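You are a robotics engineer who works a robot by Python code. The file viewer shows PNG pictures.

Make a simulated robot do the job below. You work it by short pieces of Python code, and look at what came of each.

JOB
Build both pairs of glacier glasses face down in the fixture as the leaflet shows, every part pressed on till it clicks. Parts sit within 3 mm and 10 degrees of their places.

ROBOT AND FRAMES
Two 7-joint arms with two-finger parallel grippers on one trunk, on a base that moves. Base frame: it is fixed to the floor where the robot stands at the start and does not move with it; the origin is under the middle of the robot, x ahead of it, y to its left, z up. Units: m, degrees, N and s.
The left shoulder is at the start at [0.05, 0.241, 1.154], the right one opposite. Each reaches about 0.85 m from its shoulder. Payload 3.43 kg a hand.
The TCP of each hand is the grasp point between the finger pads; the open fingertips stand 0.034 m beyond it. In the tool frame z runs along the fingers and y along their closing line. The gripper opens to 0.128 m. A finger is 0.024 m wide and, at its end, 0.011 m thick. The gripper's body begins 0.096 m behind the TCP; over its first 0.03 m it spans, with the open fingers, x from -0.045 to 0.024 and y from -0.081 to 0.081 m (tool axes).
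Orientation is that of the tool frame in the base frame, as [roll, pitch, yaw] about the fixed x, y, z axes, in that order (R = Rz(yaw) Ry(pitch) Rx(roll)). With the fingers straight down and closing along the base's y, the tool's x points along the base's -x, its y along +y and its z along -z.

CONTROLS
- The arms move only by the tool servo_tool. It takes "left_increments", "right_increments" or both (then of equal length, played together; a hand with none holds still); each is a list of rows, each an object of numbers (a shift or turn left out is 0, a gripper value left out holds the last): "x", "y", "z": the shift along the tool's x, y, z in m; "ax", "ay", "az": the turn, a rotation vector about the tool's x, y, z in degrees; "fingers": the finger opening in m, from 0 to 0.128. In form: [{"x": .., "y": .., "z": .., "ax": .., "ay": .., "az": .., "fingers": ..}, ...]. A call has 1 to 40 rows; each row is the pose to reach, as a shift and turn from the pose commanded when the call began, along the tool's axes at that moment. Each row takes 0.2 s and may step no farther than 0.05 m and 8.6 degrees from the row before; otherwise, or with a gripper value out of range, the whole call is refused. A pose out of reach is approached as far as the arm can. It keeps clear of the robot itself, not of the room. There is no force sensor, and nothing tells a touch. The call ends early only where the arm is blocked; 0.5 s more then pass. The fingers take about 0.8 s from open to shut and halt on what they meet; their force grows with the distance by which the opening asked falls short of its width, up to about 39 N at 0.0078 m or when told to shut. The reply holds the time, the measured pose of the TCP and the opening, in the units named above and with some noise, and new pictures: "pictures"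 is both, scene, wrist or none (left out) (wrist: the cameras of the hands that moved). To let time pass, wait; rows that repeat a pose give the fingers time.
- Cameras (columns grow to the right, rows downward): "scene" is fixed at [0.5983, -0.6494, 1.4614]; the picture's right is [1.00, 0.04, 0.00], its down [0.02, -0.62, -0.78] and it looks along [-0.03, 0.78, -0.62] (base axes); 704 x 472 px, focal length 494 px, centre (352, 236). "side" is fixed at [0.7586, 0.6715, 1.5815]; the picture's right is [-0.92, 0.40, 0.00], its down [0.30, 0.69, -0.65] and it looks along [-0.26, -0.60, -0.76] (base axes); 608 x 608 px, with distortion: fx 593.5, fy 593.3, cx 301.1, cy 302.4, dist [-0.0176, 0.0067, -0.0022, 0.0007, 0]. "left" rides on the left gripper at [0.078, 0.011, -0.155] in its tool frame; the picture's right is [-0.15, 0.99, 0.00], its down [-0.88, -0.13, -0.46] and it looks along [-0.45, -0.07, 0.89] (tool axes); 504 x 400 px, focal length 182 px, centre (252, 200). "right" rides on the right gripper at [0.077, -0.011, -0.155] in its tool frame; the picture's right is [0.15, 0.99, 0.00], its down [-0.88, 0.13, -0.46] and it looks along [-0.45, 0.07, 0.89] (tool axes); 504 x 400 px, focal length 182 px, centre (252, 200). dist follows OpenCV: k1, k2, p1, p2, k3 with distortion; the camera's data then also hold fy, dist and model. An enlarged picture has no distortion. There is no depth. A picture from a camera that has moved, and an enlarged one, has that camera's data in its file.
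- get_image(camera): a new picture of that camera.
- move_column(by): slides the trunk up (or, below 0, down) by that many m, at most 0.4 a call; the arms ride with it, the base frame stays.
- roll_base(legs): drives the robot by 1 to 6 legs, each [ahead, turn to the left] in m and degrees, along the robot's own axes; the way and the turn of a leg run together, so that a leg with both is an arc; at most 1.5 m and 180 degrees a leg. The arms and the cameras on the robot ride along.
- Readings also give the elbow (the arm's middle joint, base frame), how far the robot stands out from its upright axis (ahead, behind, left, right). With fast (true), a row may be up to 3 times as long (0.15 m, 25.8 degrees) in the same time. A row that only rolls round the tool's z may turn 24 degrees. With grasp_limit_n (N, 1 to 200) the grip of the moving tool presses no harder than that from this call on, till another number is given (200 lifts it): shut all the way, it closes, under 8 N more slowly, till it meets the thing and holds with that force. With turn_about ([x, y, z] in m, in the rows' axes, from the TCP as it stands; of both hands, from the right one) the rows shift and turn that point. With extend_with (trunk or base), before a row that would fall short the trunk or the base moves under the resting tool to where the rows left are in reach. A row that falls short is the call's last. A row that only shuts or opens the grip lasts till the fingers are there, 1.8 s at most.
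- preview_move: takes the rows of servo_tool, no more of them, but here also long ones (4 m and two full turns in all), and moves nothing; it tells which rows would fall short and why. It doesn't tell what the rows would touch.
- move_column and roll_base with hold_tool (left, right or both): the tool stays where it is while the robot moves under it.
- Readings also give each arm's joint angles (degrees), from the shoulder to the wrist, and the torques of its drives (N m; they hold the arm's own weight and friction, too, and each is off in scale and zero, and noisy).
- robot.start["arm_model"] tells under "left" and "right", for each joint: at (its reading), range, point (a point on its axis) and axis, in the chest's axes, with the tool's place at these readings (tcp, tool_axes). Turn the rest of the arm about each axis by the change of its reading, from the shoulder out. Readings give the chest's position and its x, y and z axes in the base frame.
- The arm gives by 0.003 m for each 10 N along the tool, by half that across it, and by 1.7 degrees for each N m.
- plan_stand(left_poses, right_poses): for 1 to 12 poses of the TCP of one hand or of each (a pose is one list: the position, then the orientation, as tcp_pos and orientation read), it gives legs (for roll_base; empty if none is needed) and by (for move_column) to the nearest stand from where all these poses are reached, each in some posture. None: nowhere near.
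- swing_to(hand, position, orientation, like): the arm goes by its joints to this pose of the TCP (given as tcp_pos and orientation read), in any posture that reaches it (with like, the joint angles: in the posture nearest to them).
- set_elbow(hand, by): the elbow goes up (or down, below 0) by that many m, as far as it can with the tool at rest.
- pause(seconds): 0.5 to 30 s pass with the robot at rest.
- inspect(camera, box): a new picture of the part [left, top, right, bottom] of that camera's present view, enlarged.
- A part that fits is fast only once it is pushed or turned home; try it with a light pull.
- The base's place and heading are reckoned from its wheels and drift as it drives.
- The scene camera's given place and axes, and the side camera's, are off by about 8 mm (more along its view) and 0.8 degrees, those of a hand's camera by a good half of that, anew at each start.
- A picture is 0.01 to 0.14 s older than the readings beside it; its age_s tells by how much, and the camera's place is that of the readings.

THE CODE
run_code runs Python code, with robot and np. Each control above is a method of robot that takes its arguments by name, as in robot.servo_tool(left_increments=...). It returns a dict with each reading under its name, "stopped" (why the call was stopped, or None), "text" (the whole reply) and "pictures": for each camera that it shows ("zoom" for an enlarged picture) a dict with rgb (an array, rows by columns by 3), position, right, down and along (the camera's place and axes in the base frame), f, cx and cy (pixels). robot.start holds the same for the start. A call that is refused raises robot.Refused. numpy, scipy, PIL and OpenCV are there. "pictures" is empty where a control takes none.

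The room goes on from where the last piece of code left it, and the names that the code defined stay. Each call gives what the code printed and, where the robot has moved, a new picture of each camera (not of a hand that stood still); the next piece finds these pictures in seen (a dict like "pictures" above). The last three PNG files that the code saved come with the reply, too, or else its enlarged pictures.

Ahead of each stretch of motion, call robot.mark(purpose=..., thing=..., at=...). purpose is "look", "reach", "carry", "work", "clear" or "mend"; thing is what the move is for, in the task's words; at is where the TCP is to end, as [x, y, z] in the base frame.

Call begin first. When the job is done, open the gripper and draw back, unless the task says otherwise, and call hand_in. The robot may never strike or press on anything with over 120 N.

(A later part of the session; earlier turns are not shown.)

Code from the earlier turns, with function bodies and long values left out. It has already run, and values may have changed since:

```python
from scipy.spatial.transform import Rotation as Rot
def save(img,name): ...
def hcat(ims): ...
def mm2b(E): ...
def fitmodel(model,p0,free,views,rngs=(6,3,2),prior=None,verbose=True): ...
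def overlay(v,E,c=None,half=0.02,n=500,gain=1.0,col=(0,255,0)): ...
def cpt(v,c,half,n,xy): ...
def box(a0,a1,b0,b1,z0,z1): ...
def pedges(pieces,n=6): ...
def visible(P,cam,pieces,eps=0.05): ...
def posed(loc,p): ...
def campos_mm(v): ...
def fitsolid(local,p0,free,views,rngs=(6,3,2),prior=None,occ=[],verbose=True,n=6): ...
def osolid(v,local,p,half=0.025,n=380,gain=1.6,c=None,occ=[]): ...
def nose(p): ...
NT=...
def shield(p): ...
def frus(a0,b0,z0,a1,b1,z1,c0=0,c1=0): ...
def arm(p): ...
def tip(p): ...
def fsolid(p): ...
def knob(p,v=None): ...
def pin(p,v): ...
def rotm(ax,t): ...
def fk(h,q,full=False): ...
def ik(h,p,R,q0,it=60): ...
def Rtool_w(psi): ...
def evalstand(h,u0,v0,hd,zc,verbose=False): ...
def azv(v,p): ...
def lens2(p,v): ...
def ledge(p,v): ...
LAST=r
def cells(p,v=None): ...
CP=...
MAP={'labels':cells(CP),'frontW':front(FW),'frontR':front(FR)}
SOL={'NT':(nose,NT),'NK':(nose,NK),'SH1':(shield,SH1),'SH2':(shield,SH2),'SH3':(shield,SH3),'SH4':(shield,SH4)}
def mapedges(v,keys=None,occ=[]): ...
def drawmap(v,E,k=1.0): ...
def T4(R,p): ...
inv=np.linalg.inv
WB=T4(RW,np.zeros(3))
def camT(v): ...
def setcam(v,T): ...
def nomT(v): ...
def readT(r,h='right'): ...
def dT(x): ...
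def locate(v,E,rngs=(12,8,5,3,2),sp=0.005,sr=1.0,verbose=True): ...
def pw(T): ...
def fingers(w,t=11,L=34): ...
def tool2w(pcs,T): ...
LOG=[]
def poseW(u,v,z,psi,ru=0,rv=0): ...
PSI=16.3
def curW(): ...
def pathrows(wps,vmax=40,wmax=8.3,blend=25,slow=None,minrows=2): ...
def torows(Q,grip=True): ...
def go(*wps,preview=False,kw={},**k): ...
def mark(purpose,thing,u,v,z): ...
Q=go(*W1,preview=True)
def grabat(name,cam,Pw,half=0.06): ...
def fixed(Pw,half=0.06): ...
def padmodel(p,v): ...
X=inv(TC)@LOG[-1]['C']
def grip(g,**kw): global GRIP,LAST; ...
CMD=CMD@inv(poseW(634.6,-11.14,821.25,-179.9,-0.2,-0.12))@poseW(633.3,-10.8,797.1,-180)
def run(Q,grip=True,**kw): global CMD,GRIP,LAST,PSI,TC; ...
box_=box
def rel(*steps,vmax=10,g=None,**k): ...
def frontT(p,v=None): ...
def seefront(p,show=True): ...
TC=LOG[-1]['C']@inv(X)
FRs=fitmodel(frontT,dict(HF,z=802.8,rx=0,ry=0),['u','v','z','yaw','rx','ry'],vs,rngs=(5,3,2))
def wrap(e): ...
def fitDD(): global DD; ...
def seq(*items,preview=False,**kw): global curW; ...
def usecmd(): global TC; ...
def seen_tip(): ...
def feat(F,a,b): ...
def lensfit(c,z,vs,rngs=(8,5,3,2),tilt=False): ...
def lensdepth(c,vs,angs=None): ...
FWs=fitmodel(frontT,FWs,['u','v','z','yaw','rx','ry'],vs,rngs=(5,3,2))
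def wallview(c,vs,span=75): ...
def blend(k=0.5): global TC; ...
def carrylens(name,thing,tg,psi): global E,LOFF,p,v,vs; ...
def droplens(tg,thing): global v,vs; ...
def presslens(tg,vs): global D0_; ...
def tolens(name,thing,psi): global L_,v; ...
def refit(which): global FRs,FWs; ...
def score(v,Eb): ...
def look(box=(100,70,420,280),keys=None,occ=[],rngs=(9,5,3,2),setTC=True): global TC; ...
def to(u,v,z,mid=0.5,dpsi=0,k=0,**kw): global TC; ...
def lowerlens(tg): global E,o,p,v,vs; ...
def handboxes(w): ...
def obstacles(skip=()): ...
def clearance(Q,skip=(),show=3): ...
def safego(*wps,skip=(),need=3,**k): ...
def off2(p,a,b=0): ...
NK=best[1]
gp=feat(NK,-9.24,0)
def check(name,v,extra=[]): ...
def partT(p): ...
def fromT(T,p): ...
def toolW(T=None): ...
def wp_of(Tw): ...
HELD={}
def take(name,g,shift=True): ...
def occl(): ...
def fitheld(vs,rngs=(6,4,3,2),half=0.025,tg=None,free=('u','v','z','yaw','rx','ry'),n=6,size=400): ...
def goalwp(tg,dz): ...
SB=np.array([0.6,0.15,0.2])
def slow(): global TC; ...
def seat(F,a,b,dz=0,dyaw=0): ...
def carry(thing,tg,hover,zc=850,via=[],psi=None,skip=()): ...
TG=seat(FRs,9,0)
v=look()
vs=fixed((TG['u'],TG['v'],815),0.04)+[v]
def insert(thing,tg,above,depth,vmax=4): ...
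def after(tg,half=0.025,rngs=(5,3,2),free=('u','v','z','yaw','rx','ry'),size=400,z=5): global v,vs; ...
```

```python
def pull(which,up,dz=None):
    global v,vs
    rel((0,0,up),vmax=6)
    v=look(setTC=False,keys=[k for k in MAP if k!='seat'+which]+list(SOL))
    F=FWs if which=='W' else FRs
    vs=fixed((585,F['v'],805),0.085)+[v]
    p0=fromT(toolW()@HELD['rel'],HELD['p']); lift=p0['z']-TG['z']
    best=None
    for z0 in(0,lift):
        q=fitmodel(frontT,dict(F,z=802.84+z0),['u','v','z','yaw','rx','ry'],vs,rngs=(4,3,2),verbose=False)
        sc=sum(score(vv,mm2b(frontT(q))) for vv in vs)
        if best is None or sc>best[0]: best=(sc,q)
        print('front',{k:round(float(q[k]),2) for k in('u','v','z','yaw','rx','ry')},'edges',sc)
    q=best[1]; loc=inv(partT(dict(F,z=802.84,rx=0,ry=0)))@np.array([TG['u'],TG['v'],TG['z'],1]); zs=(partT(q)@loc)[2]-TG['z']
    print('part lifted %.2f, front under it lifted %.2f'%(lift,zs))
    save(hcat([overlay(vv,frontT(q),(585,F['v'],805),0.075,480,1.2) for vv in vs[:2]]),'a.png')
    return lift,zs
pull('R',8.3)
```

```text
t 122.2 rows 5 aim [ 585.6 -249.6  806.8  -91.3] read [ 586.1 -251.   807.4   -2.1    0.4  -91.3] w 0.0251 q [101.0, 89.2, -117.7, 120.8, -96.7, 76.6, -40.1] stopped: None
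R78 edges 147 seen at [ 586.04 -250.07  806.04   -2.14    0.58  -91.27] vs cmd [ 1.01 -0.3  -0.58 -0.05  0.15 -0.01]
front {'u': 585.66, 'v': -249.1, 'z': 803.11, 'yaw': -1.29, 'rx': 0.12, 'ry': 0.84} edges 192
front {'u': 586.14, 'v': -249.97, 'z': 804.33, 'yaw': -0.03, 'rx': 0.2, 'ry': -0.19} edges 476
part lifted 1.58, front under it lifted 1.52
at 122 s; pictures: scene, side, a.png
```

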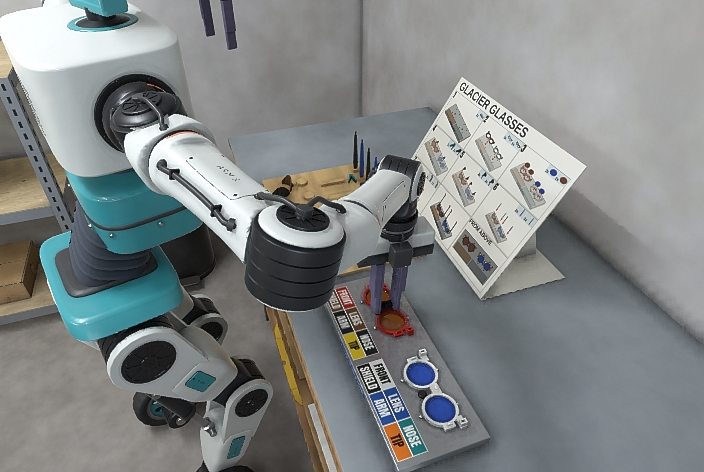

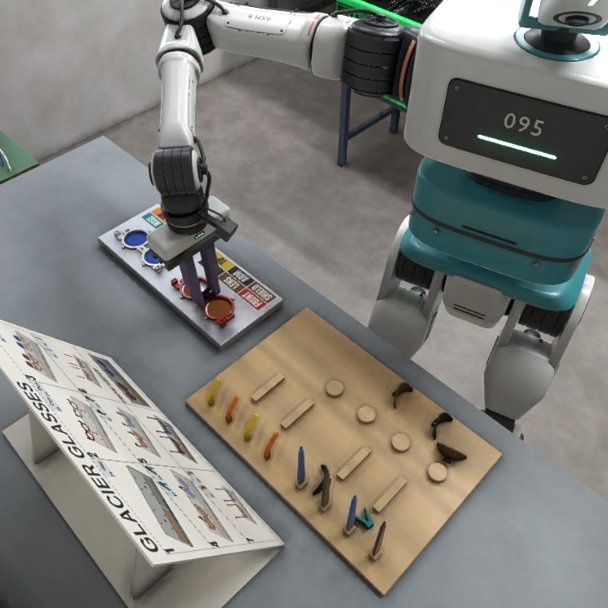

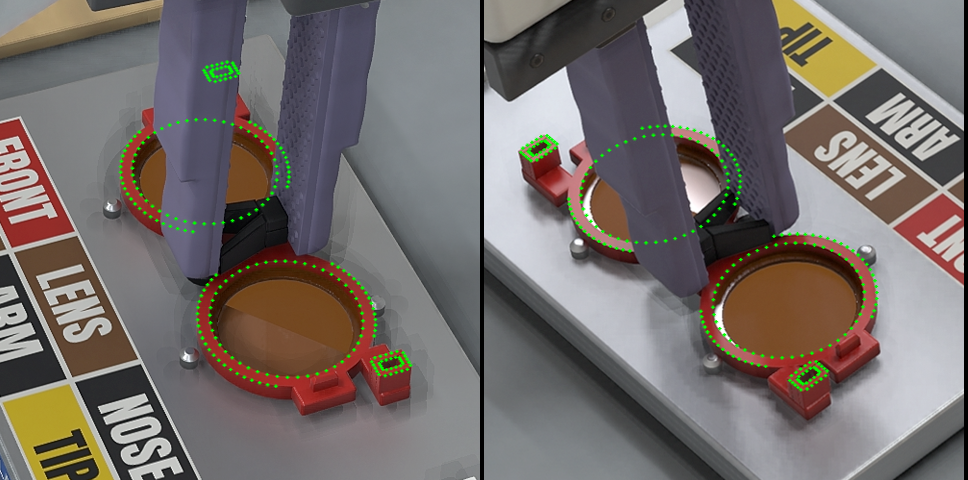

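```python
def release(thing,down,g,shift=(0,0)):
    c=curW(); mark('clear',thing,c[0],c[1],c[2]+30)
    seq(([(shift[0],shift[1],-down)],dict(vmax=4)),g)
release('black nose',1.6,32,shift=(-0.5,-0.3))
gp=feat(NT,-9.24,0); usecmd()
mark('reach','teal nose',*gp,790)
c=curW()
safego(dict(z=850,ru=c[4],rv=c[5]),dict(u=625,v=130,z=850,psi=-25),dict(u=gp[0]-0.3,v=gp[1],z=850,psi=NT['yaw']-90),dict(z=803),blend=35,skip=('NT',))
v=look(box=(80,60,430,280)); refit('R'); refit('W')
check('NT',v)
```

```text
t 123.4 rows 4 aim [ 585.1 -249.9  805.2  -91.3] read [ 583.9 -251.2  805.3   -2.2    0.4  -91.2] w 0.032 q [100.8, 89.4, -117.8, 121.0, -96.8, 76.6, -40.2] stopped: None
clear [('K2', (5.7, [684.0, 200.0, 803.0, -11.0])), ('holders', (10.8, [684.0, 200.0, 803.0, -11.0])), ('bars', (13.2, [684.0, 200.0, 803.0, -11.0]))]
t 127.3 rows 17 aim [683.5 200.2 803.  -11.2] read [682.8 201.2 805.9   0.   -0.1 -10.9] w 0.032 q [88.7, 1.9, -105.7, 58.9, -83.0, 75.9, -96.3] stopped: None
R80 edges 252 seen at [683.02 200.49 805.2   -0.1    0.34 -10.94] vs cmd [-0.3   0.43  1.8  -0.1   0.34  0.22]
{'u': 584.97, 'v': -250.57, 'z': 802.83, 'yaw': 0.02, 'rx': -0.04, 'ry': -0.1} n 480 med 0.42
{'u': 586.05, 'v': -430.71, 'z': 802.83, 'yaw': -0.13, 'rx': 0.04, 'ry': -0.01} n 502 med 0.26
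{'u': 685.56, 'v': 209.2, 'yaw': 79.03} n 122 med 0.25
NT match 0.82 shift 0.05
at 127 s; pictures: scene, right, side, a.png
```

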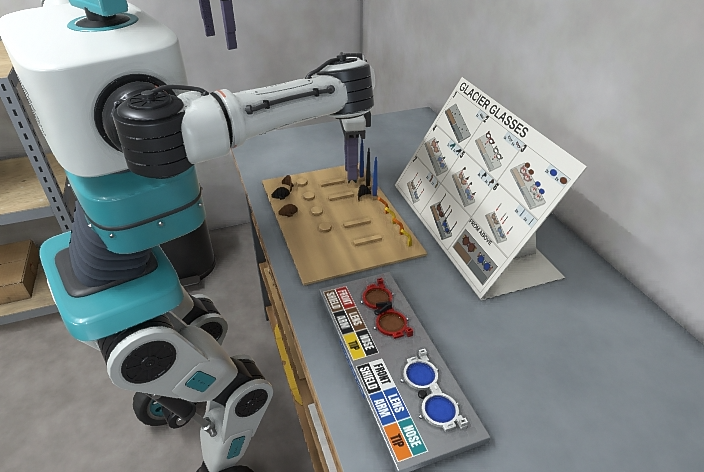

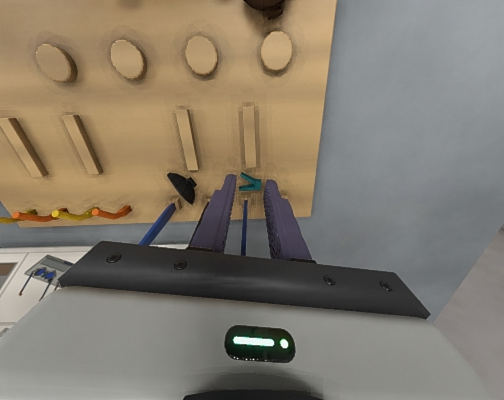

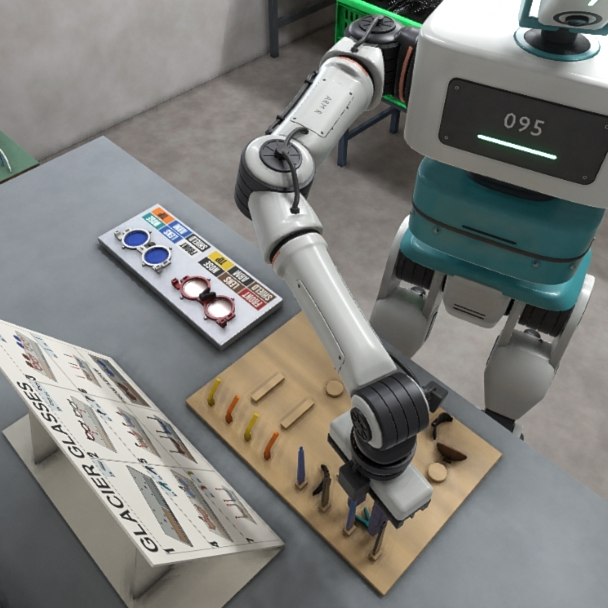

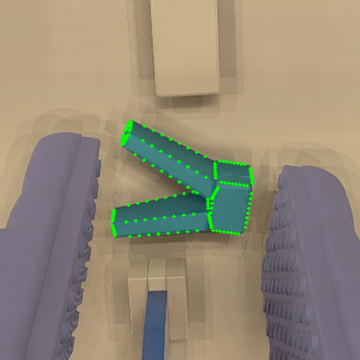

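```python
to(gp[0]-0.6,gp[1],790.2); v=look(box=(80,60,430,280))
if check('NT',v) and seen_tip()[2]<791.5:
    take('NT',15)
    TG=seat(FWs,9,0)
    carry('teal nose',TG,9,via=[dict(u=625,v=160,psi=-20)])
    v=look(); vs=fixed((TG['u'],TG['v'],815),0.04)+[v]
    p=fitheld(vs,tg=TG)
```

```text
t 128.7 rows 6 aim [683.2 200.2 790.2 -11.2] read [683.7 200.9 792.3   0.   -0.1 -10.9] w 0.032 q [87.2, 1.4, -106.2, 57.6, -83.6, 74.8, -96.8] stopped: None
R83 edges 241 seen at [683.72 200.69 791.06  -0.1    0.39 -10.99] vs cmd [ 1.2   0.58  0.66 -0.1   0.39  0.17]
{'u': 685.54, 'v': 209.2, 'yaw': 79.07} n 126 med 0.27
NT match 0.85 shift 0.07
grip 15 t 129.5 read [683.5 201.1 792.2   0.   -0.1 -10.9] w 0.025 None
clear [('bars', (5.1, [683.0, 200.0, 793.0, -11.0])), ('holders', (7.9, [683.0, 200.0, 797.0, -11.0])), ('B2', (9.6, [683.0, 200.0, 800.0, -11.0]))]
t 134.1 rows 21 aim [ 586.3 -430.5  816.2  -90. ] read [ 586.3 -433.2  816.    -0.2    0.4  -89.9] w 0.025 q [108.7, 108.9, -115.8, 102.8, -97.1, 83.6, -78.2] stopped: None
R84 edges 306 seen at [ 587.34 -430.79  816.51   -0.39    0.66  -89.83] vs cmd [ 1.23 -0.18 -0.07 -0.3   0.27  0.13]
{'u': 596.11, 'v': -430.94, 'z': 812.87, 'yaw': -0.0, 'rx': 0.84, 'ry': 0.91} n 279 med 0.46
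part - seat [ 1.06 -0.21 10.03  0.13]
at 134 s; pictures: scene, right, side, a.png
```

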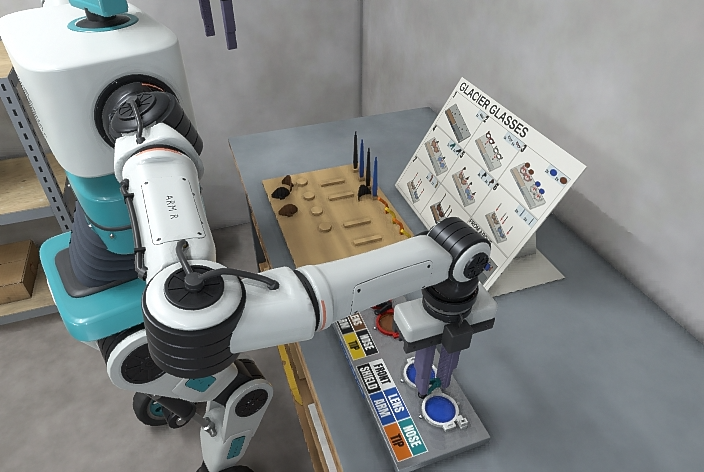

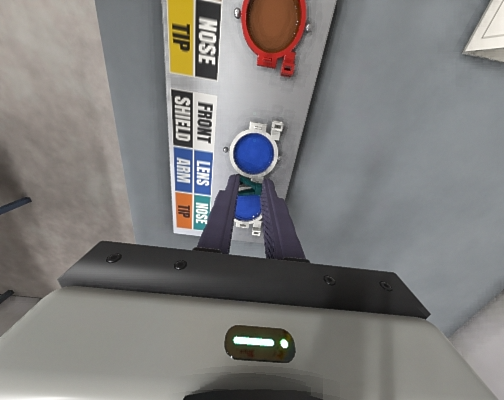

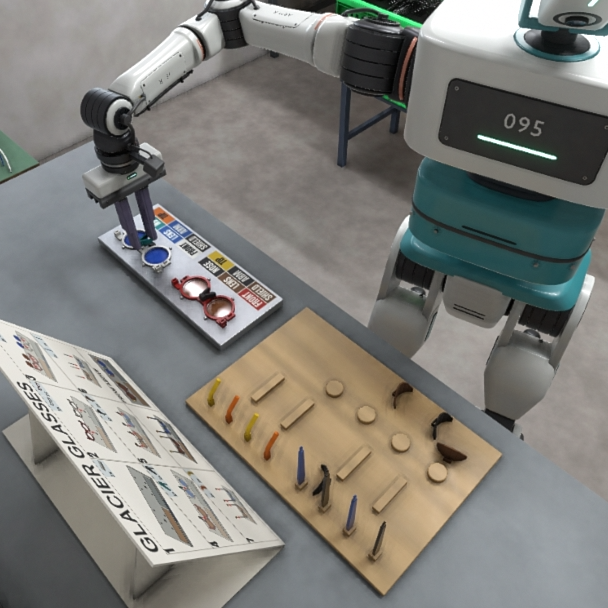

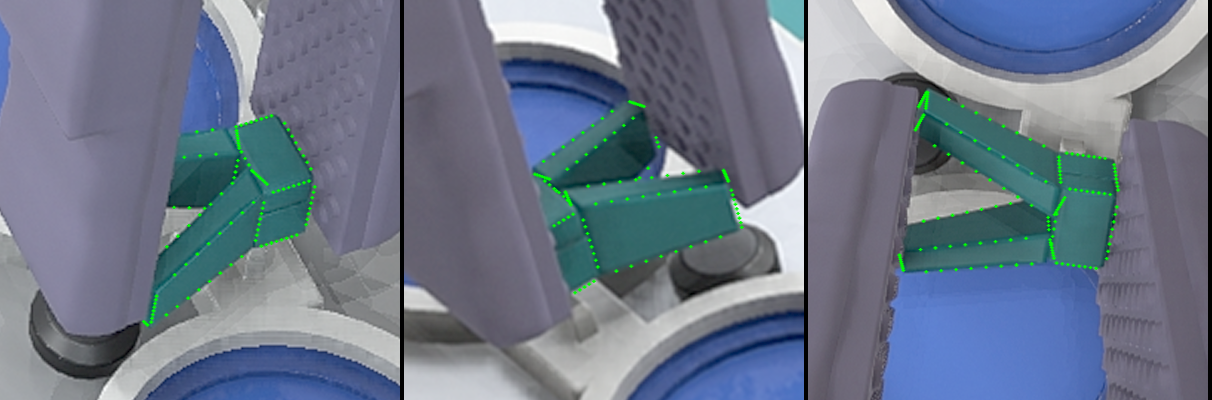

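```python
SB=np.array([0.8,0.1,0.2])
insert('teal nose',TG,6.5,6)
p=after(TG)
if p['z']-TG['z']<0.7: pull('W',8.3)
```

```text
t 135.8 rows 8 aim [ 586.2 -430.5  800.3  -89.9] read [ 586.3 -429.5  806.2    0.3   -0.2  -89.8] w 0.025 q [109.5, 109.2, -118.3, 103.5, -98.8, 81.8, -77.3] stopped: None
R86 edges 233 seen at [ 585.97 -430.39  806.67    0.44   -0.    -90.23] vs cmd [ 0.54  0.22  6.54 -0.07  0.18 -0.28]
{'u': 594.88, 'v': -430.34, 'z': 803.76, 'yaw': 0.28, 'rx': 0.15, 'ry': -2.58} n 251 med 0.63
part - seat [-0.17  0.39  0.92  0.41]
at 136 s; pictures: scene, right, side, a.png
```

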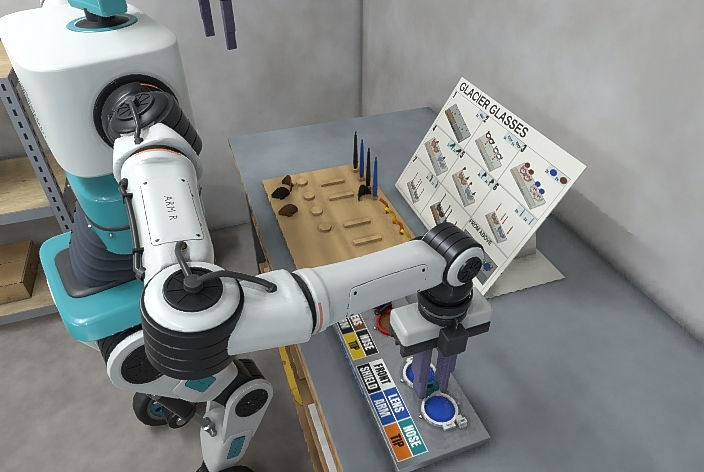

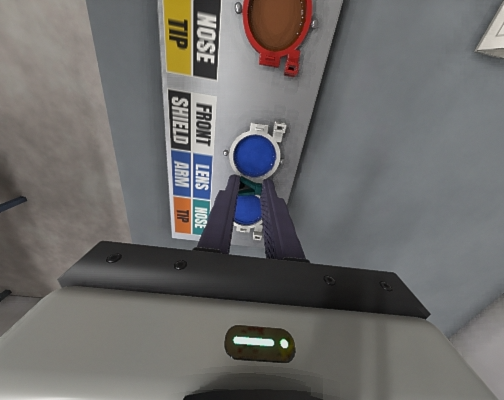

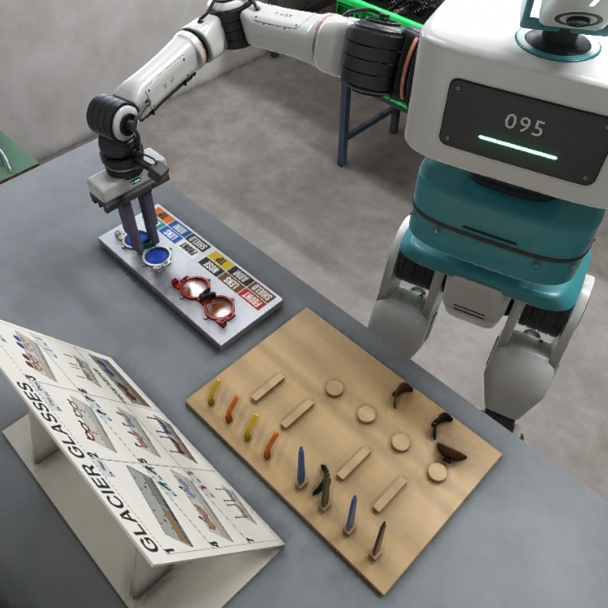

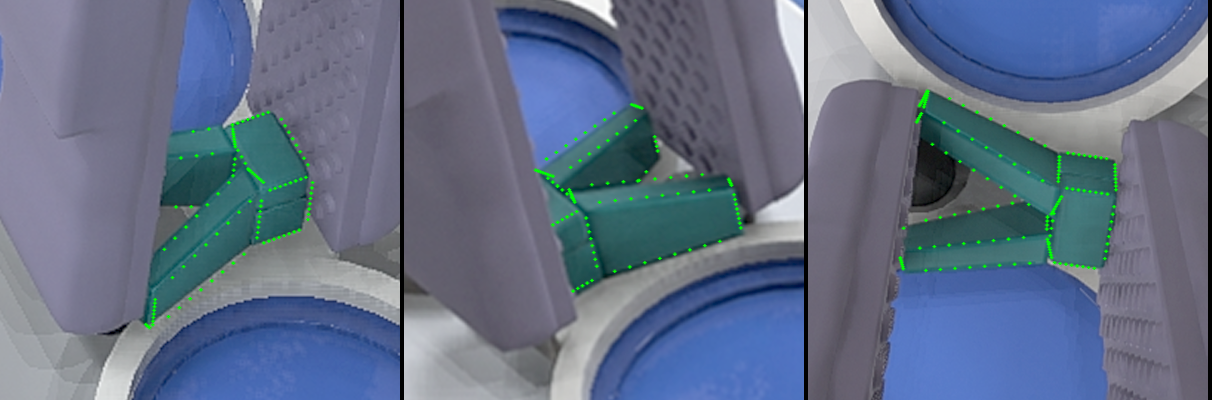

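```python
rel((0,0,-4),vmax=3)
p=after(TG)
p=fitheld(vs,rngs=(3,2),tg=TG,half=0.018,size=480)
```

```text
t 136.7 rows 4 aim [ 586.2 -430.5  796.3  -89.9] read [ 586.4 -429.5  806.1    0.5   -0.4  -89.8] w 0.025 q [109.3, 109.3, -118.2, 103.6, -98.8, 81.5, -77.3] stopped: None
R88 edges 213 seen at [ 585.86 -430.29  807.48    0.52    0.46  -90.02] vs cmd [ 0.44  0.33 11.35  0.01  0.64 -0.07]
{'u': 594.8, 'v': -430.35, 'z': 804.03, 'yaw': 0.26, 'rx': 1.23, 'ry': -2.87} n 241 med 0.54
part - seat [-0.25  0.39  1.19  0.39]
{'u': 594.82, 'v': -430.33, 'z': 804.05, 'yaw': 0.23, 'rx': 1.38, 'ry': -3.3} n 243 med 0.52
part - seat [-0.23  0.41  1.21  0.35]
at 137 s; pictures: scene, side, a.png
```

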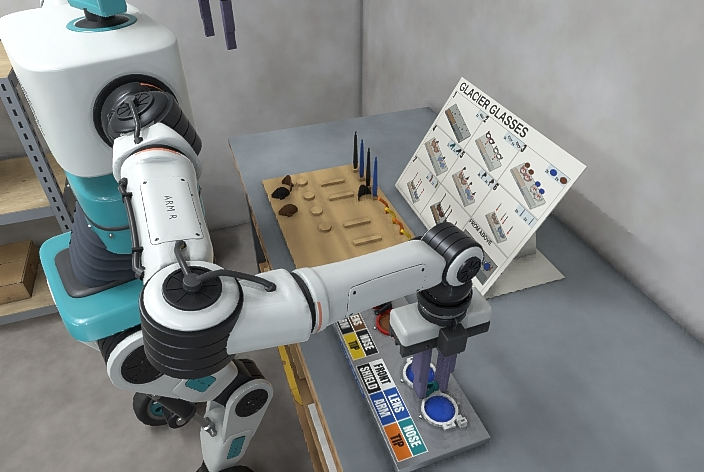

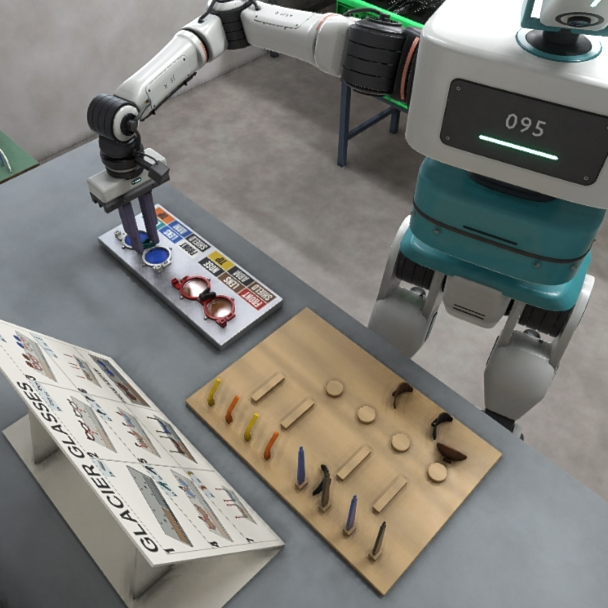

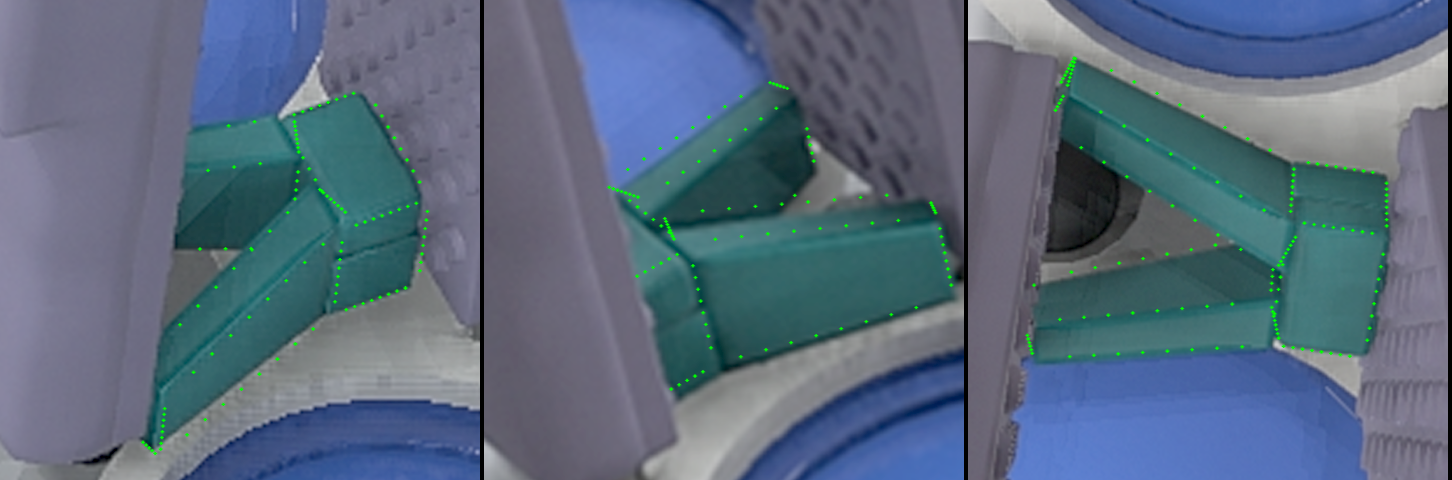

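```python
vsf=refit('W')
fitmodel(cells,CP,['u','dv','z'],vsf,rngs=(3,2))
v=look(setTC=False); occ=occl()
for z0,ry0 in((0,0),(1,-2.6),(1,0)):
    q=fitsolid(nose,dict(HELD['p'],**seat(FWs,9,0,z0),rx=0,ry=ry0),['u','v','z','yaw','rx','ry'],vsf+[v],rngs=(3,2,2),occ=occ)
    pcs=posed(nose(q),q); E_=pedges(pcs,6); print([score(vv,mm2b(E_[visible(E_[:,:3],campos_mm(vv),pcs+occ)])) for vv in vsf+[v]])
    if z0==0: q0=q
print(seat(FWs,9,0))
save(hcat([osolid(vv,nose,q0,0.018,480,occ=occ) for vv in vsf+[v]]),'a.png')
```

```text
{'u': 585.64, 'v': -429.83, 'z': 802.82, 'yaw': 0.02, 'rx': 0.07, 'ry': -0.1} n 411 med 0.29
{'u': 518.19, 'dv': 0.11, 'z': 797.13} n 168 med 0.18
R91 edges 290 seen at [ 585.75 -429.65  806.55    0.2    -0.17  -89.8 ] vs cmd [ 0.33  0.97 10.41 -0.3   0.01  0.14]
{'u': 594.54, 'v': -429.85, 'z': 802.99, 'yaw': 0.08, 'rx': 0.13, 'ry': 0.28} n 279 med 0.41
[70, 64, 80]
{'u': 594.53, 'v': -429.88, 'z': 803.06, 'yaw': 0.07, 'rx': -0.09, 'ry': -0.16} n 273 med 0.38
[66, 62, 77]
{'u': 594.54, 'v': -429.85, 'z': 803.0, 'yaw': 0.09, 'rx': 0.07, 'ry': 0.2} n 277 med 0.42
[69, 65, 77]
{'u': np.float64(594.6387952932121), 'v': np.float64(-429.82714599267536), 'z': 802.84, 'yaw': np.float64(0.022381158666128255)}
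at 137 s; pictures: a.png
```

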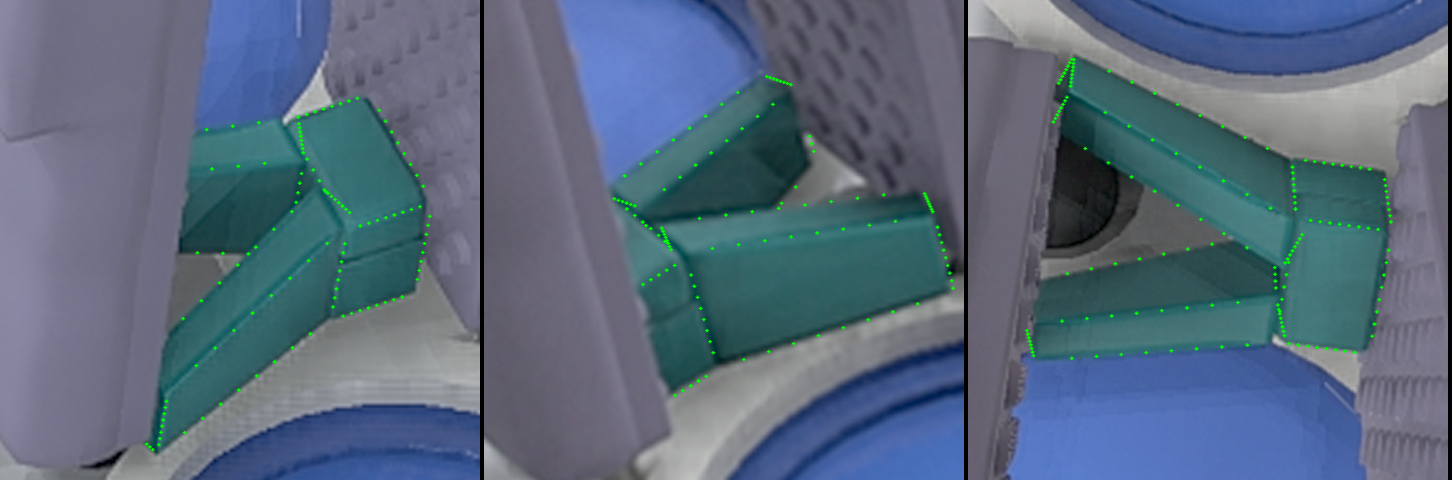

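```python
TG=seat(FWs,9,0); HELD['rel']=inv(toolW())@partT(q0)
SEAT=None
def after(which,spec,half=0.025,free=('u','v','z','yaw','rx','ry'),size=400,mk=None,zs=(0,1.2)):
    global v,vs,TG
    vsf=refit(which); F=FWs if which=='W' else FRs
    if spec is not None: TG=seat(F,*spec)
    v=look(setTC=False); vs=(fixed((TG['u'],TG['v'],TG['z']+mk),max(0.04,half*1.5)) if mk else vsf)+[v]; occ=occl(); best=None; m=HELD['m']
    for p0 in [fromT(toolW()@HELD['rel'],HELD['p'])]+[dict(HELD['p'],**dict(TG,z=TG['z']+z0),rx=0,ry=0) for z0 in zs]:
        q=fitsolid(m,p0,list(free),vs,rngs=(4,3,2),occ=occ,prior=dict(u=1,v=1,z=1,yaw=1,rx=1,ry=1),verbose=False)
        pcs=posed(m(q),q); E_=pedges(pcs,6); sc=sum(score(vv,mm2b(E_[visible(E_[:,:3],campos_mm(vv),pcs+occ)])) for vv in vs)
        if best is None or sc>best[0]: best=(sc,q)
    p=best[1]; pr=fromT(toolW()@HELD['rel'],HELD['p']); HELD['rel']=inv(toolW())@partT(p)
    print('part - seat',np.round([p['u']-TG['u'],p['v']-TG['v'],p['z']-TG['z'],(p['yaw']-TG['yaw']+180)%360-180,p['rx'],p['ry']],2),'edges',best[0],'| by hand pose dz %.2f'%(pr['z']-TG['z']))
    save(hcat([osolid(vv,m,p,half,size,occ=occ) for vv in vs]),'a.png'); return p
pull('W',12.4)
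```

```text
t 137.9 rows 5 aim [ 586.2 -430.5  808.7  -89.9] read [ 586.3 -430.4  809.4    0.6   -0.2  -89.9] w 0.025 q [108.9, 109.7, -117.1, 104.2, -98.8, 82.1, -77.2] stopped: None
R92 edges 139 seen at [ 585.4  -429.97  808.69    0.59   -0.09  -89.83] vs cmd [-0.02  0.64  0.16  0.08  0.09  0.12]
front {'u': 585.68, 'v': -429.45, 'z': 804.13, 'yaw': 0.22, 'rx': 0.36, 'ry': -0.28} edges 326
front {'u': 585.37, 'v': -430.13, 'z': 805.05, 'yaw': 0.07, 'rx': 0.14, 'ry': -0.09} edges 505
part lifted 2.35, front under it lifted 2.23
at 138 s; pictures: scene, side, a.png
```

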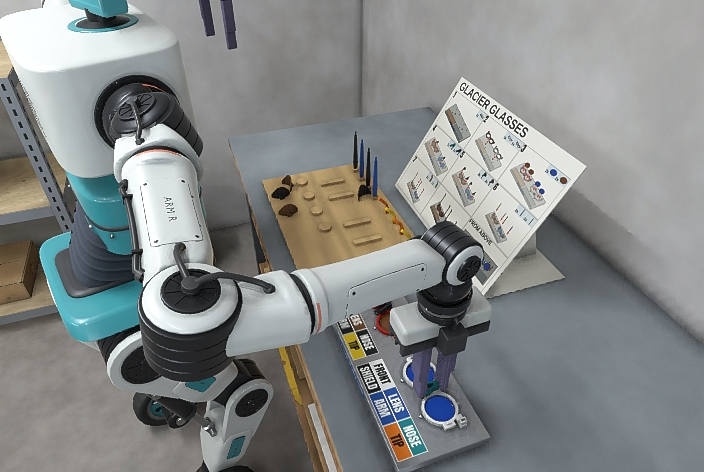

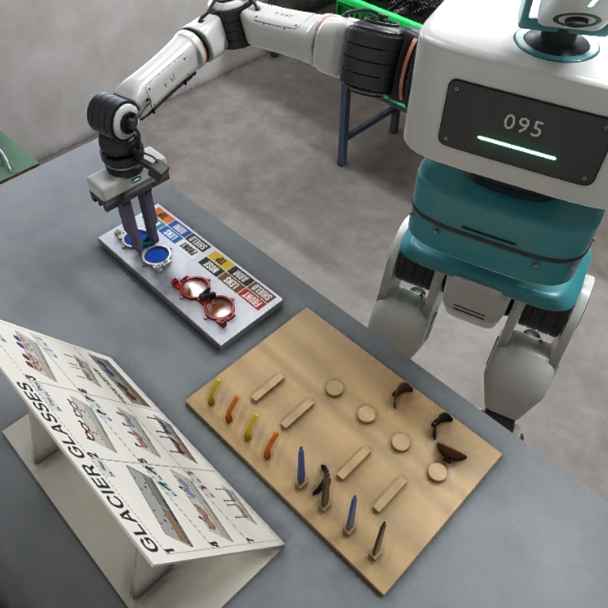

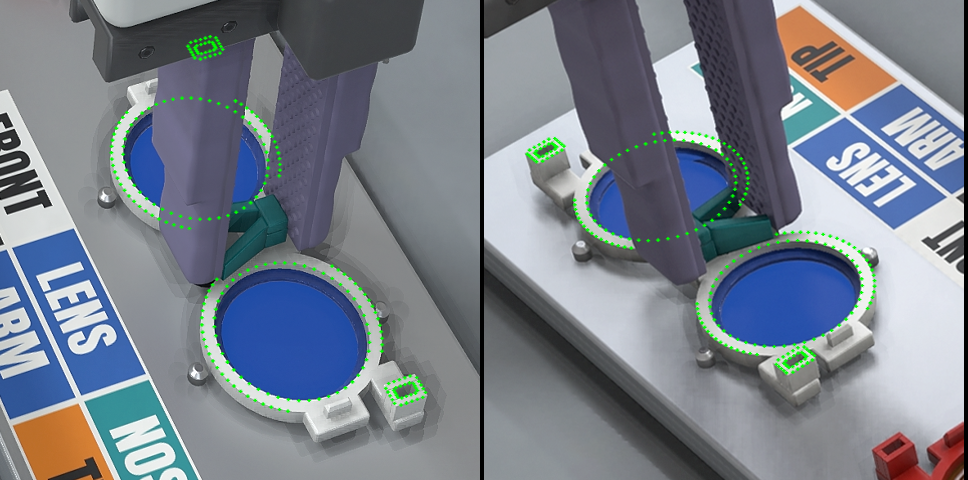

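```python
release('teal nose',2.3,32,shift=(-0.1,-0.3))
def toshield(name,thing,psi0,via=[],zc=865):
    global v,gp
    p=SOL[name][1]; gp=feat(p,23.7,0); psi=p['yaw']-90; psi+=180*round((psi0-psi)/180)
    usecmd(); mark('reach',thing,*gp,799); c=curW()
    safego(dict(z=zc,ru=c[4],rv=c[5]),*via,dict(u=gp[0]-0.3,v=gp[1],z=zc,psi=psi,g=14),dict(z=824),blend=35,skip=(name,))
    v=look(box=(80,60,430,280)); refit('R'); refit('W')
    return check(name,v)
def getshield(name):
    global v
    to(*gp,799.0,mid=0.25,vmax=8); v=look(box=(80,60,430,280))
    if not check(name,v): raise RuntimeError('moved')
    take(name,0)
ok=toshield('SH3','brown shield',-75)
```

```text
t 139.2 rows 4 aim [ 586.1 -430.8  806.4  -89.9] read [ 585.6 -430.3  806.7    0.5   -0.2  -89.7] w 0.0319 q [108.7, 109.6, -117.4, 104.1, -98.8, 81.7, -77.1] stopped: None
clear [('SH2', (26.0, [528.0, 226.0, 824.0, -75.0])), ('SH1', (49.1, [539.0, 104.0, 865.0, -78.0])), ('bars', (60.9, [528.0, 226.0, 824.0, -75.0]))]
t 144.0 rows 22 aim [528.4 226.3 824.  -74.9] read [528.9 226.4 824.7   0.    0.  -75.1] w 0.0146 q [94.4, -0.3, -105.9, 87.2, -84.6, 74.3, -2.4] stopped: None
R94 edges 268 seen at [529.24 226.47 824.97  -0.1    0.21 -75.14] vs cmd [ 1.03  0.26  0.57 -0.1   0.21 -0.19]
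{'u': 584.98, 'v': -250.56, 'z': 802.82, 'yaw': 0.03, 'rx': -0.05, 'ry': -0.08} n 479 med 0.47
{'u': 585.48, 'v': -430.05, 'z': 802.86, 'yaw': 0.07, 'rx': 0.03, 'ry': -0.05} n 485 med 0.29
{'u': 505.8, 'v': 220.21, 'yaw': 14.81} n 349 med 0.46
SH3 match 0.63 shift 0.07
at 144 s; pictures: scene, right, side, a.png
```

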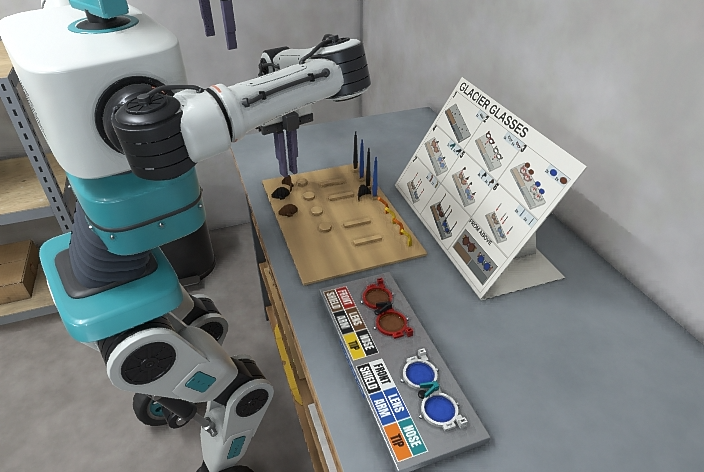

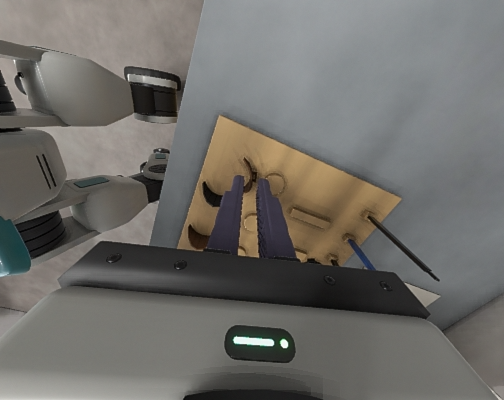

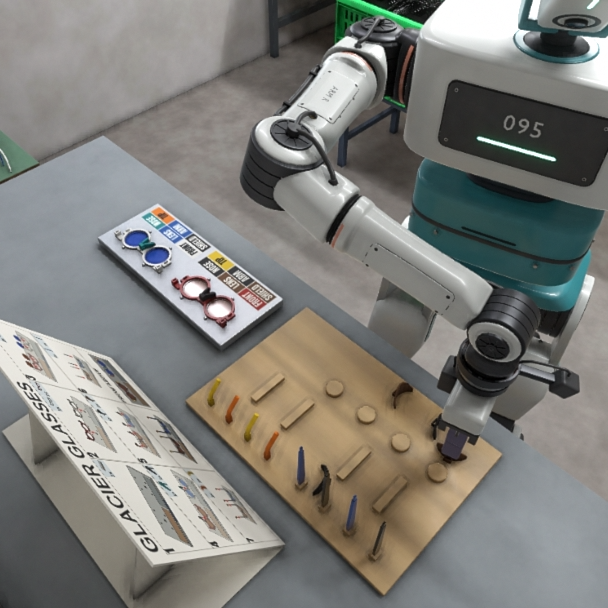

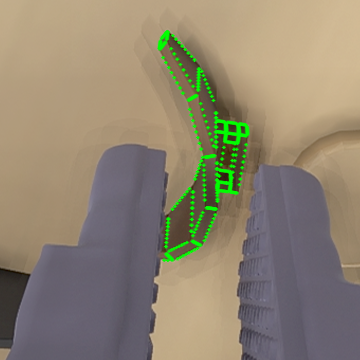

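```python
getshield('SH3')
SPEC=(0,33,0,90); TG=seat(FRs,*SPEC)
carry('brown shield',TG,9,zc=862,psi=0)
v=look(); vs=fixed((TG['u'],TG['v']+20,825),0.05)+[v]
p=fitheld(vs,tg=TG,half=0.032,rngs=(8,5,3,2))
```

```text
t 145.7 rows 7 aim [528.7 226.3 799.  -74.9] read [530.2 226.1 800.2   0.    0.1 -75.1] w 0.0146 q [92.0, -0.7, -107.8, 86.2, -86.7, 72.2, -2.4] stopped: None
R97 edges 213 seen at [529.87 225.84 799.86  -0.04   0.17 -75.11] vs cmd [ 1.86 -0.42  0.66 -0.04  0.17 -0.16]
{'u': 505.81, 'v': 220.22, 'yaw': 14.87} n 333 med 0.3
SH3 match 0.61 shift 0.07
grip 0 t 146.2 read [530.3 226.2 800.1   0.    0.1 -75.1] w 0.0046 None
clear [('SH2', (17.5, [528.0, 226.0, 802.0, -75.0])), ('SH1', (50.2, [545.0, 106.0, 862.0, -54.0])), ('bars', (60.3, [528.0, 226.0, 802.0, -75.0]))]
t 149.8 rows 16 aim [ 585.7 -192.9  825.    -0.1] read [ 585.7 -193.6  824.7   -0.1    0.    -0.3] w 0.0042 q [102.9, 81.2, -116.7, 126.2, -96.7, 77.8, -118.2] stopped: None
R98 edges 379 seen at [ 586.14 -192.62  825.12   -0.06    0.15   -0.09] vs cmd [ 0.64  0.35 -0.27 -0.01 -0.02  0.04]
{'u': 586.02, 'v': -216.44, 'z': 811.84, 'yaw': 90.81, 'rx': -0.81, 'ry': -0.49} n 370 med 0.49
part - seat [1.06 1.12 9.   0.78]
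at 150 s; pictures: scene, right, side, a.png
```

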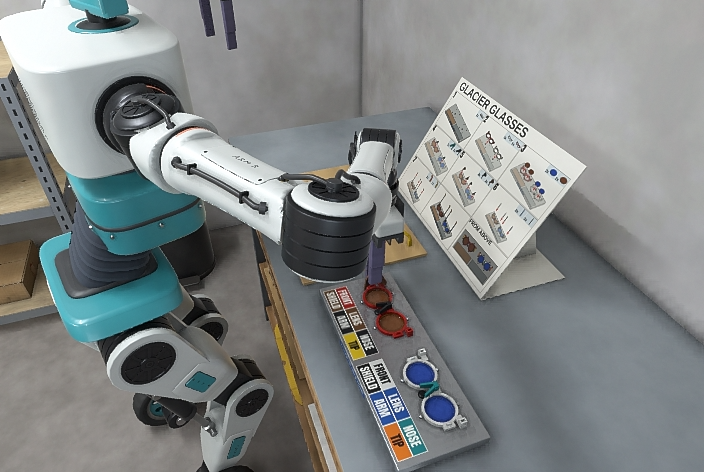

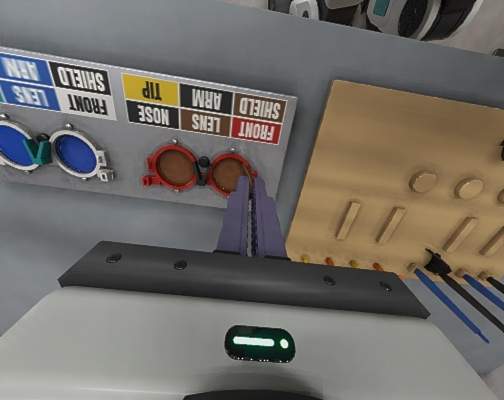

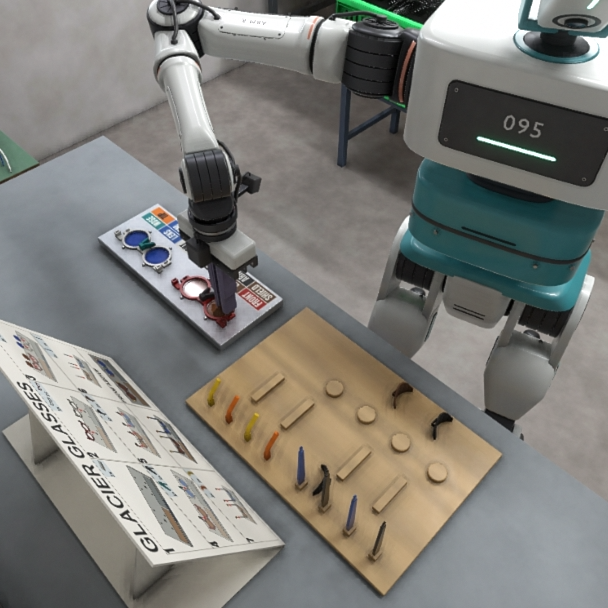

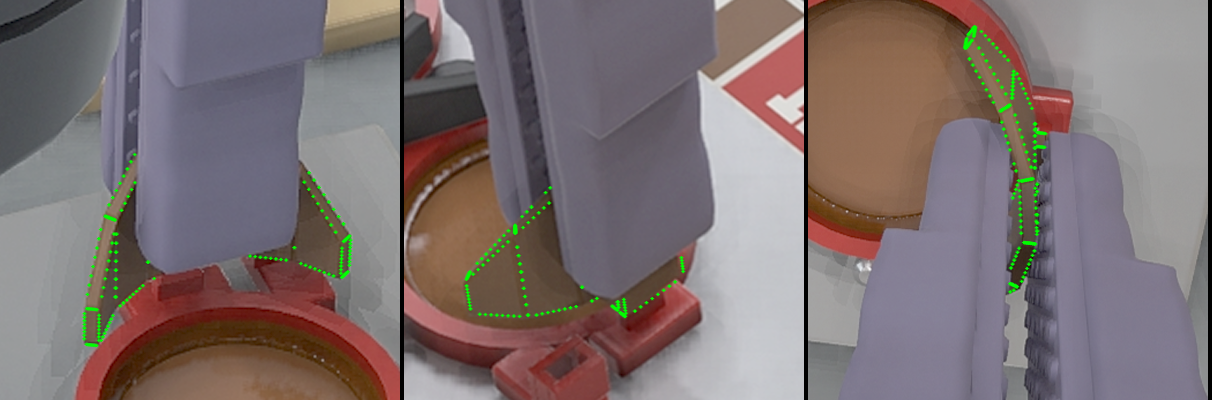

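```python
SB=np.array([0.65,0.2,0.1])
insert('brown shield',TG,6.5,7)
p=after('R',SPEC,half=0.032)
if p['z']-TG['z']<0.6: pull('R',9.2)
```

```text
t 151.5 rows 8 aim [ 585.6 -193.6  808.9   -0.9] read [ 586.4 -193.6  815.5   -0.6    0.5   -0.7] w 0.0042 q [101.3, 80.0, -117.1, 125.2, -97.5, 76.7, -117.4] stopped: None
{'u': 585.02, 'v': -249.54, 'z': 803.15, 'yaw': -0.05, 'rx': -0.56, 'ry': 0.09} n 389 med 0.44
R101 edges 357 seen at [ 585.54 -192.71  816.16   -0.55    0.54   -0.6 ] vs cmd [ 0.6   1.12  7.35  0.   -0.41  0.27]
part - seat [ 0.21 -0.06  0.05  0.61 -0.33  0.13] edges 258 | by hand pose dz 0.25
t 152.7 rows 5 aim [ 585.6 -193.6  818.1   -0.9] read [ 585.3 -193.8  818.2   -0.3    0.7   -0.8] w 0.0042 q [101.5, 80.4, -116.6, 125.3, -96.9, 77.1, -117.7] stopped: None
R102 edges 178 seen at [ 585.58 -192.87  818.09   -0.31    0.82   -0.65] vs cmd [ 0.64  0.96  0.08  0.24 -0.13  0.22]
front {'u': 584.99, 'v': -249.6, 'z': 804.76, 'yaw': -0.01, 'rx': -0.0, 'ry': 0.74} edges 483
front {'u': 584.99, 'v': -249.6, 'z': 804.77, 'yaw': -0.01, 'rx': -0.0, 'ry': 0.75} edges 483
part lifted 1.88, front under it lifted 1.92
at 153 s; pictures: scene, right, side, a.png
```

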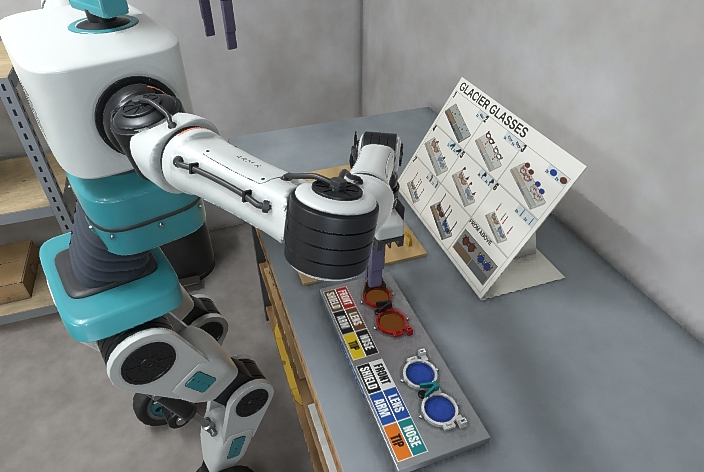

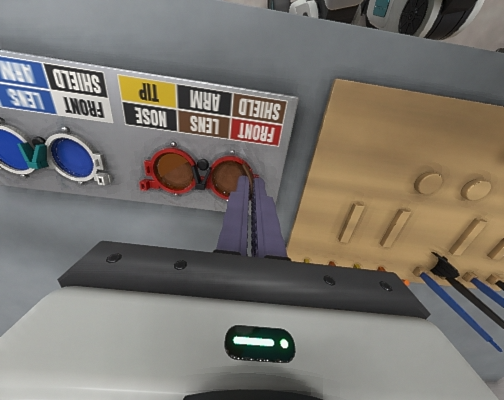

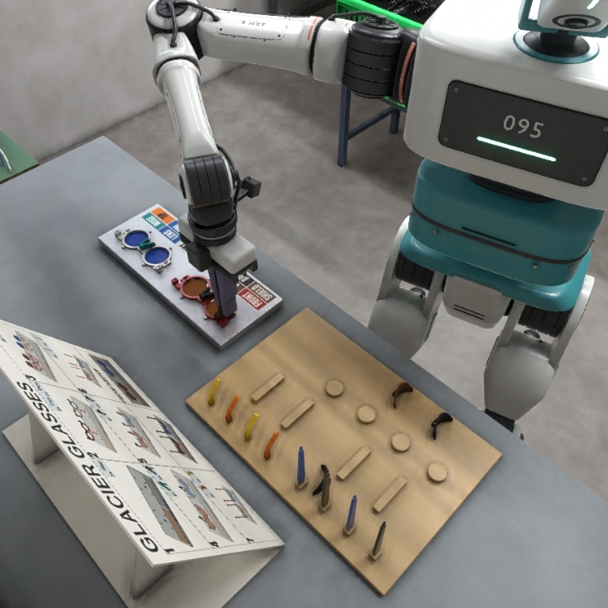

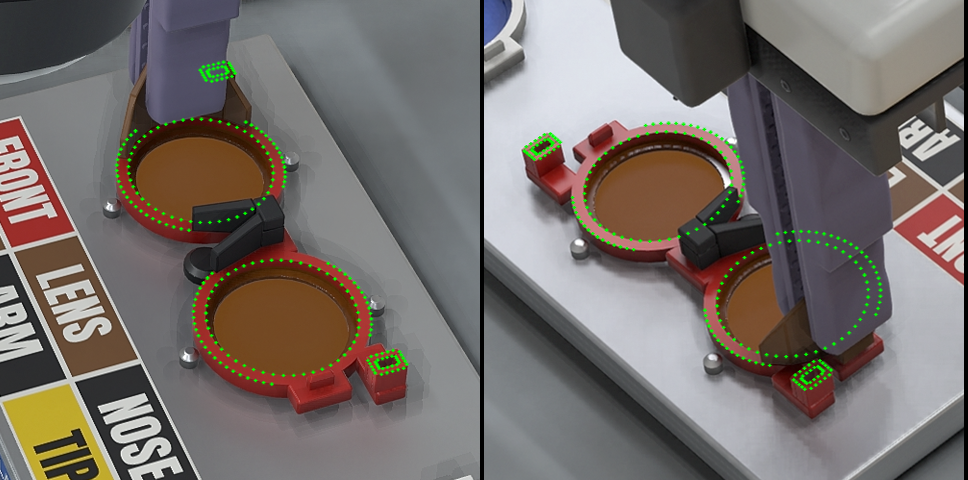

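```python
MOUNT={}
_obst=obstacles
def obstacles(skip=()):
    O_=_obst(skip)
    for k,(m,p,which,spec) in MOUNT.items():
        if k in skip: continue
        q=dict(p,**seat(FWs if which=='W' else FRs,*spec),rx=0,ry=0); pcs=posed(m(q),q)
        if m is tip: pcs=pcs+posed([frus(7,7,16,7,7,26,0,-2),frus(8,7,26,8,7,48,-2,-22)],q)
        O_['m'+k]=np.vstack([pedges(pcs,10)[:,:3]]+pcs)
    return O_
def mounted(which): MOUNT[HELD['name']]=(HELD['m'],HELD['p'],which,SPEC)
def toshield(name,thing,psi0,via=[],zc=865):
    global v,gp
    p=SOL[name][1]; gp=feat(p,23.7,0); psi=p['yaw']-90; psi+=180*round((psi0-psi)/180)
    usecmd(); mark('reach',thing,*gp,799); c=curW()
    safego(dict(z=zc,ru=c[4],rv=c[5]),*via,dict(u=gp[0]-0.3,v=gp[1],z=zc,psi=psi,g=14),dict(z=824),blend=35,skip=(name,HELD['name']))
    refit('R'); refit('W'); v=look(box=(80,60,430,280))
    return check(name,v)
release('brown shield',1.9,14,shift=(0,-0.7)); mounted('R')
ok=toshield('SH4','black shield',-152,via=[dict(u=625,v=60,psi=-125)],zc=870)
Q=pathrows([dict(u=gp[0],v=gp[1],z=799)]); clearance(Q,skip=('SH4',))
```

```text
t 154.0 rows 4 aim [ 585.6 -194.3  816.2   -0.9] read [ 585.6 -195.8  815.8   -0.9    0.9   -0.7] w 0.0138 q [101.2, 80.2, -116.7, 125.2, -97.2, 77.2, -117.6] stopped: None
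clear [('B1', (1.4, [683.0, 125.0, 824.0, -152.0])), ('K1', (16.3, [683.0, 125.0, 827.0, -152.0])), ('holders', (27.5, [683.0, 125.0, 824.0, -152.0]))]
Traceback (most recent call last):
  File "code75", line 21, in <module>
    ok=toshield('SH4','black shield',-152,via=[dict(u=625,v=60,psi=-125)],zc=870)
  File "code75", line 17, in toshield
    safego(dict(z=zc,ru=c[4],rv=c[5]),*via,dict(u=gp[0]-0.3,v=gp[1],z=zc,psi=psi,g=14),dict(z=824),blend=35,skip=(name,HELD['name']))
    ~~~~~~^^^^^^^^^^^^^^^^^^^^^^^^^^^^^^^^^^^^^^^^^^^^^^^^^^^^^^^^^^^^^^^^^^^^^^^^^^^^^^^^^^^^^^^^^^^^^^^^^^^^^^^^^^^^^^^^^^^^^^^^^^^
  File "code59", line 34, in safego
    if clearance(Q,skip)<need: raise RuntimeError('too close')
                               ^^^^^^^^^^^^^^^^^^^^^^^^^^^^^^^
RuntimeError: too close
at 154 s; pictures: scene, right, side
```

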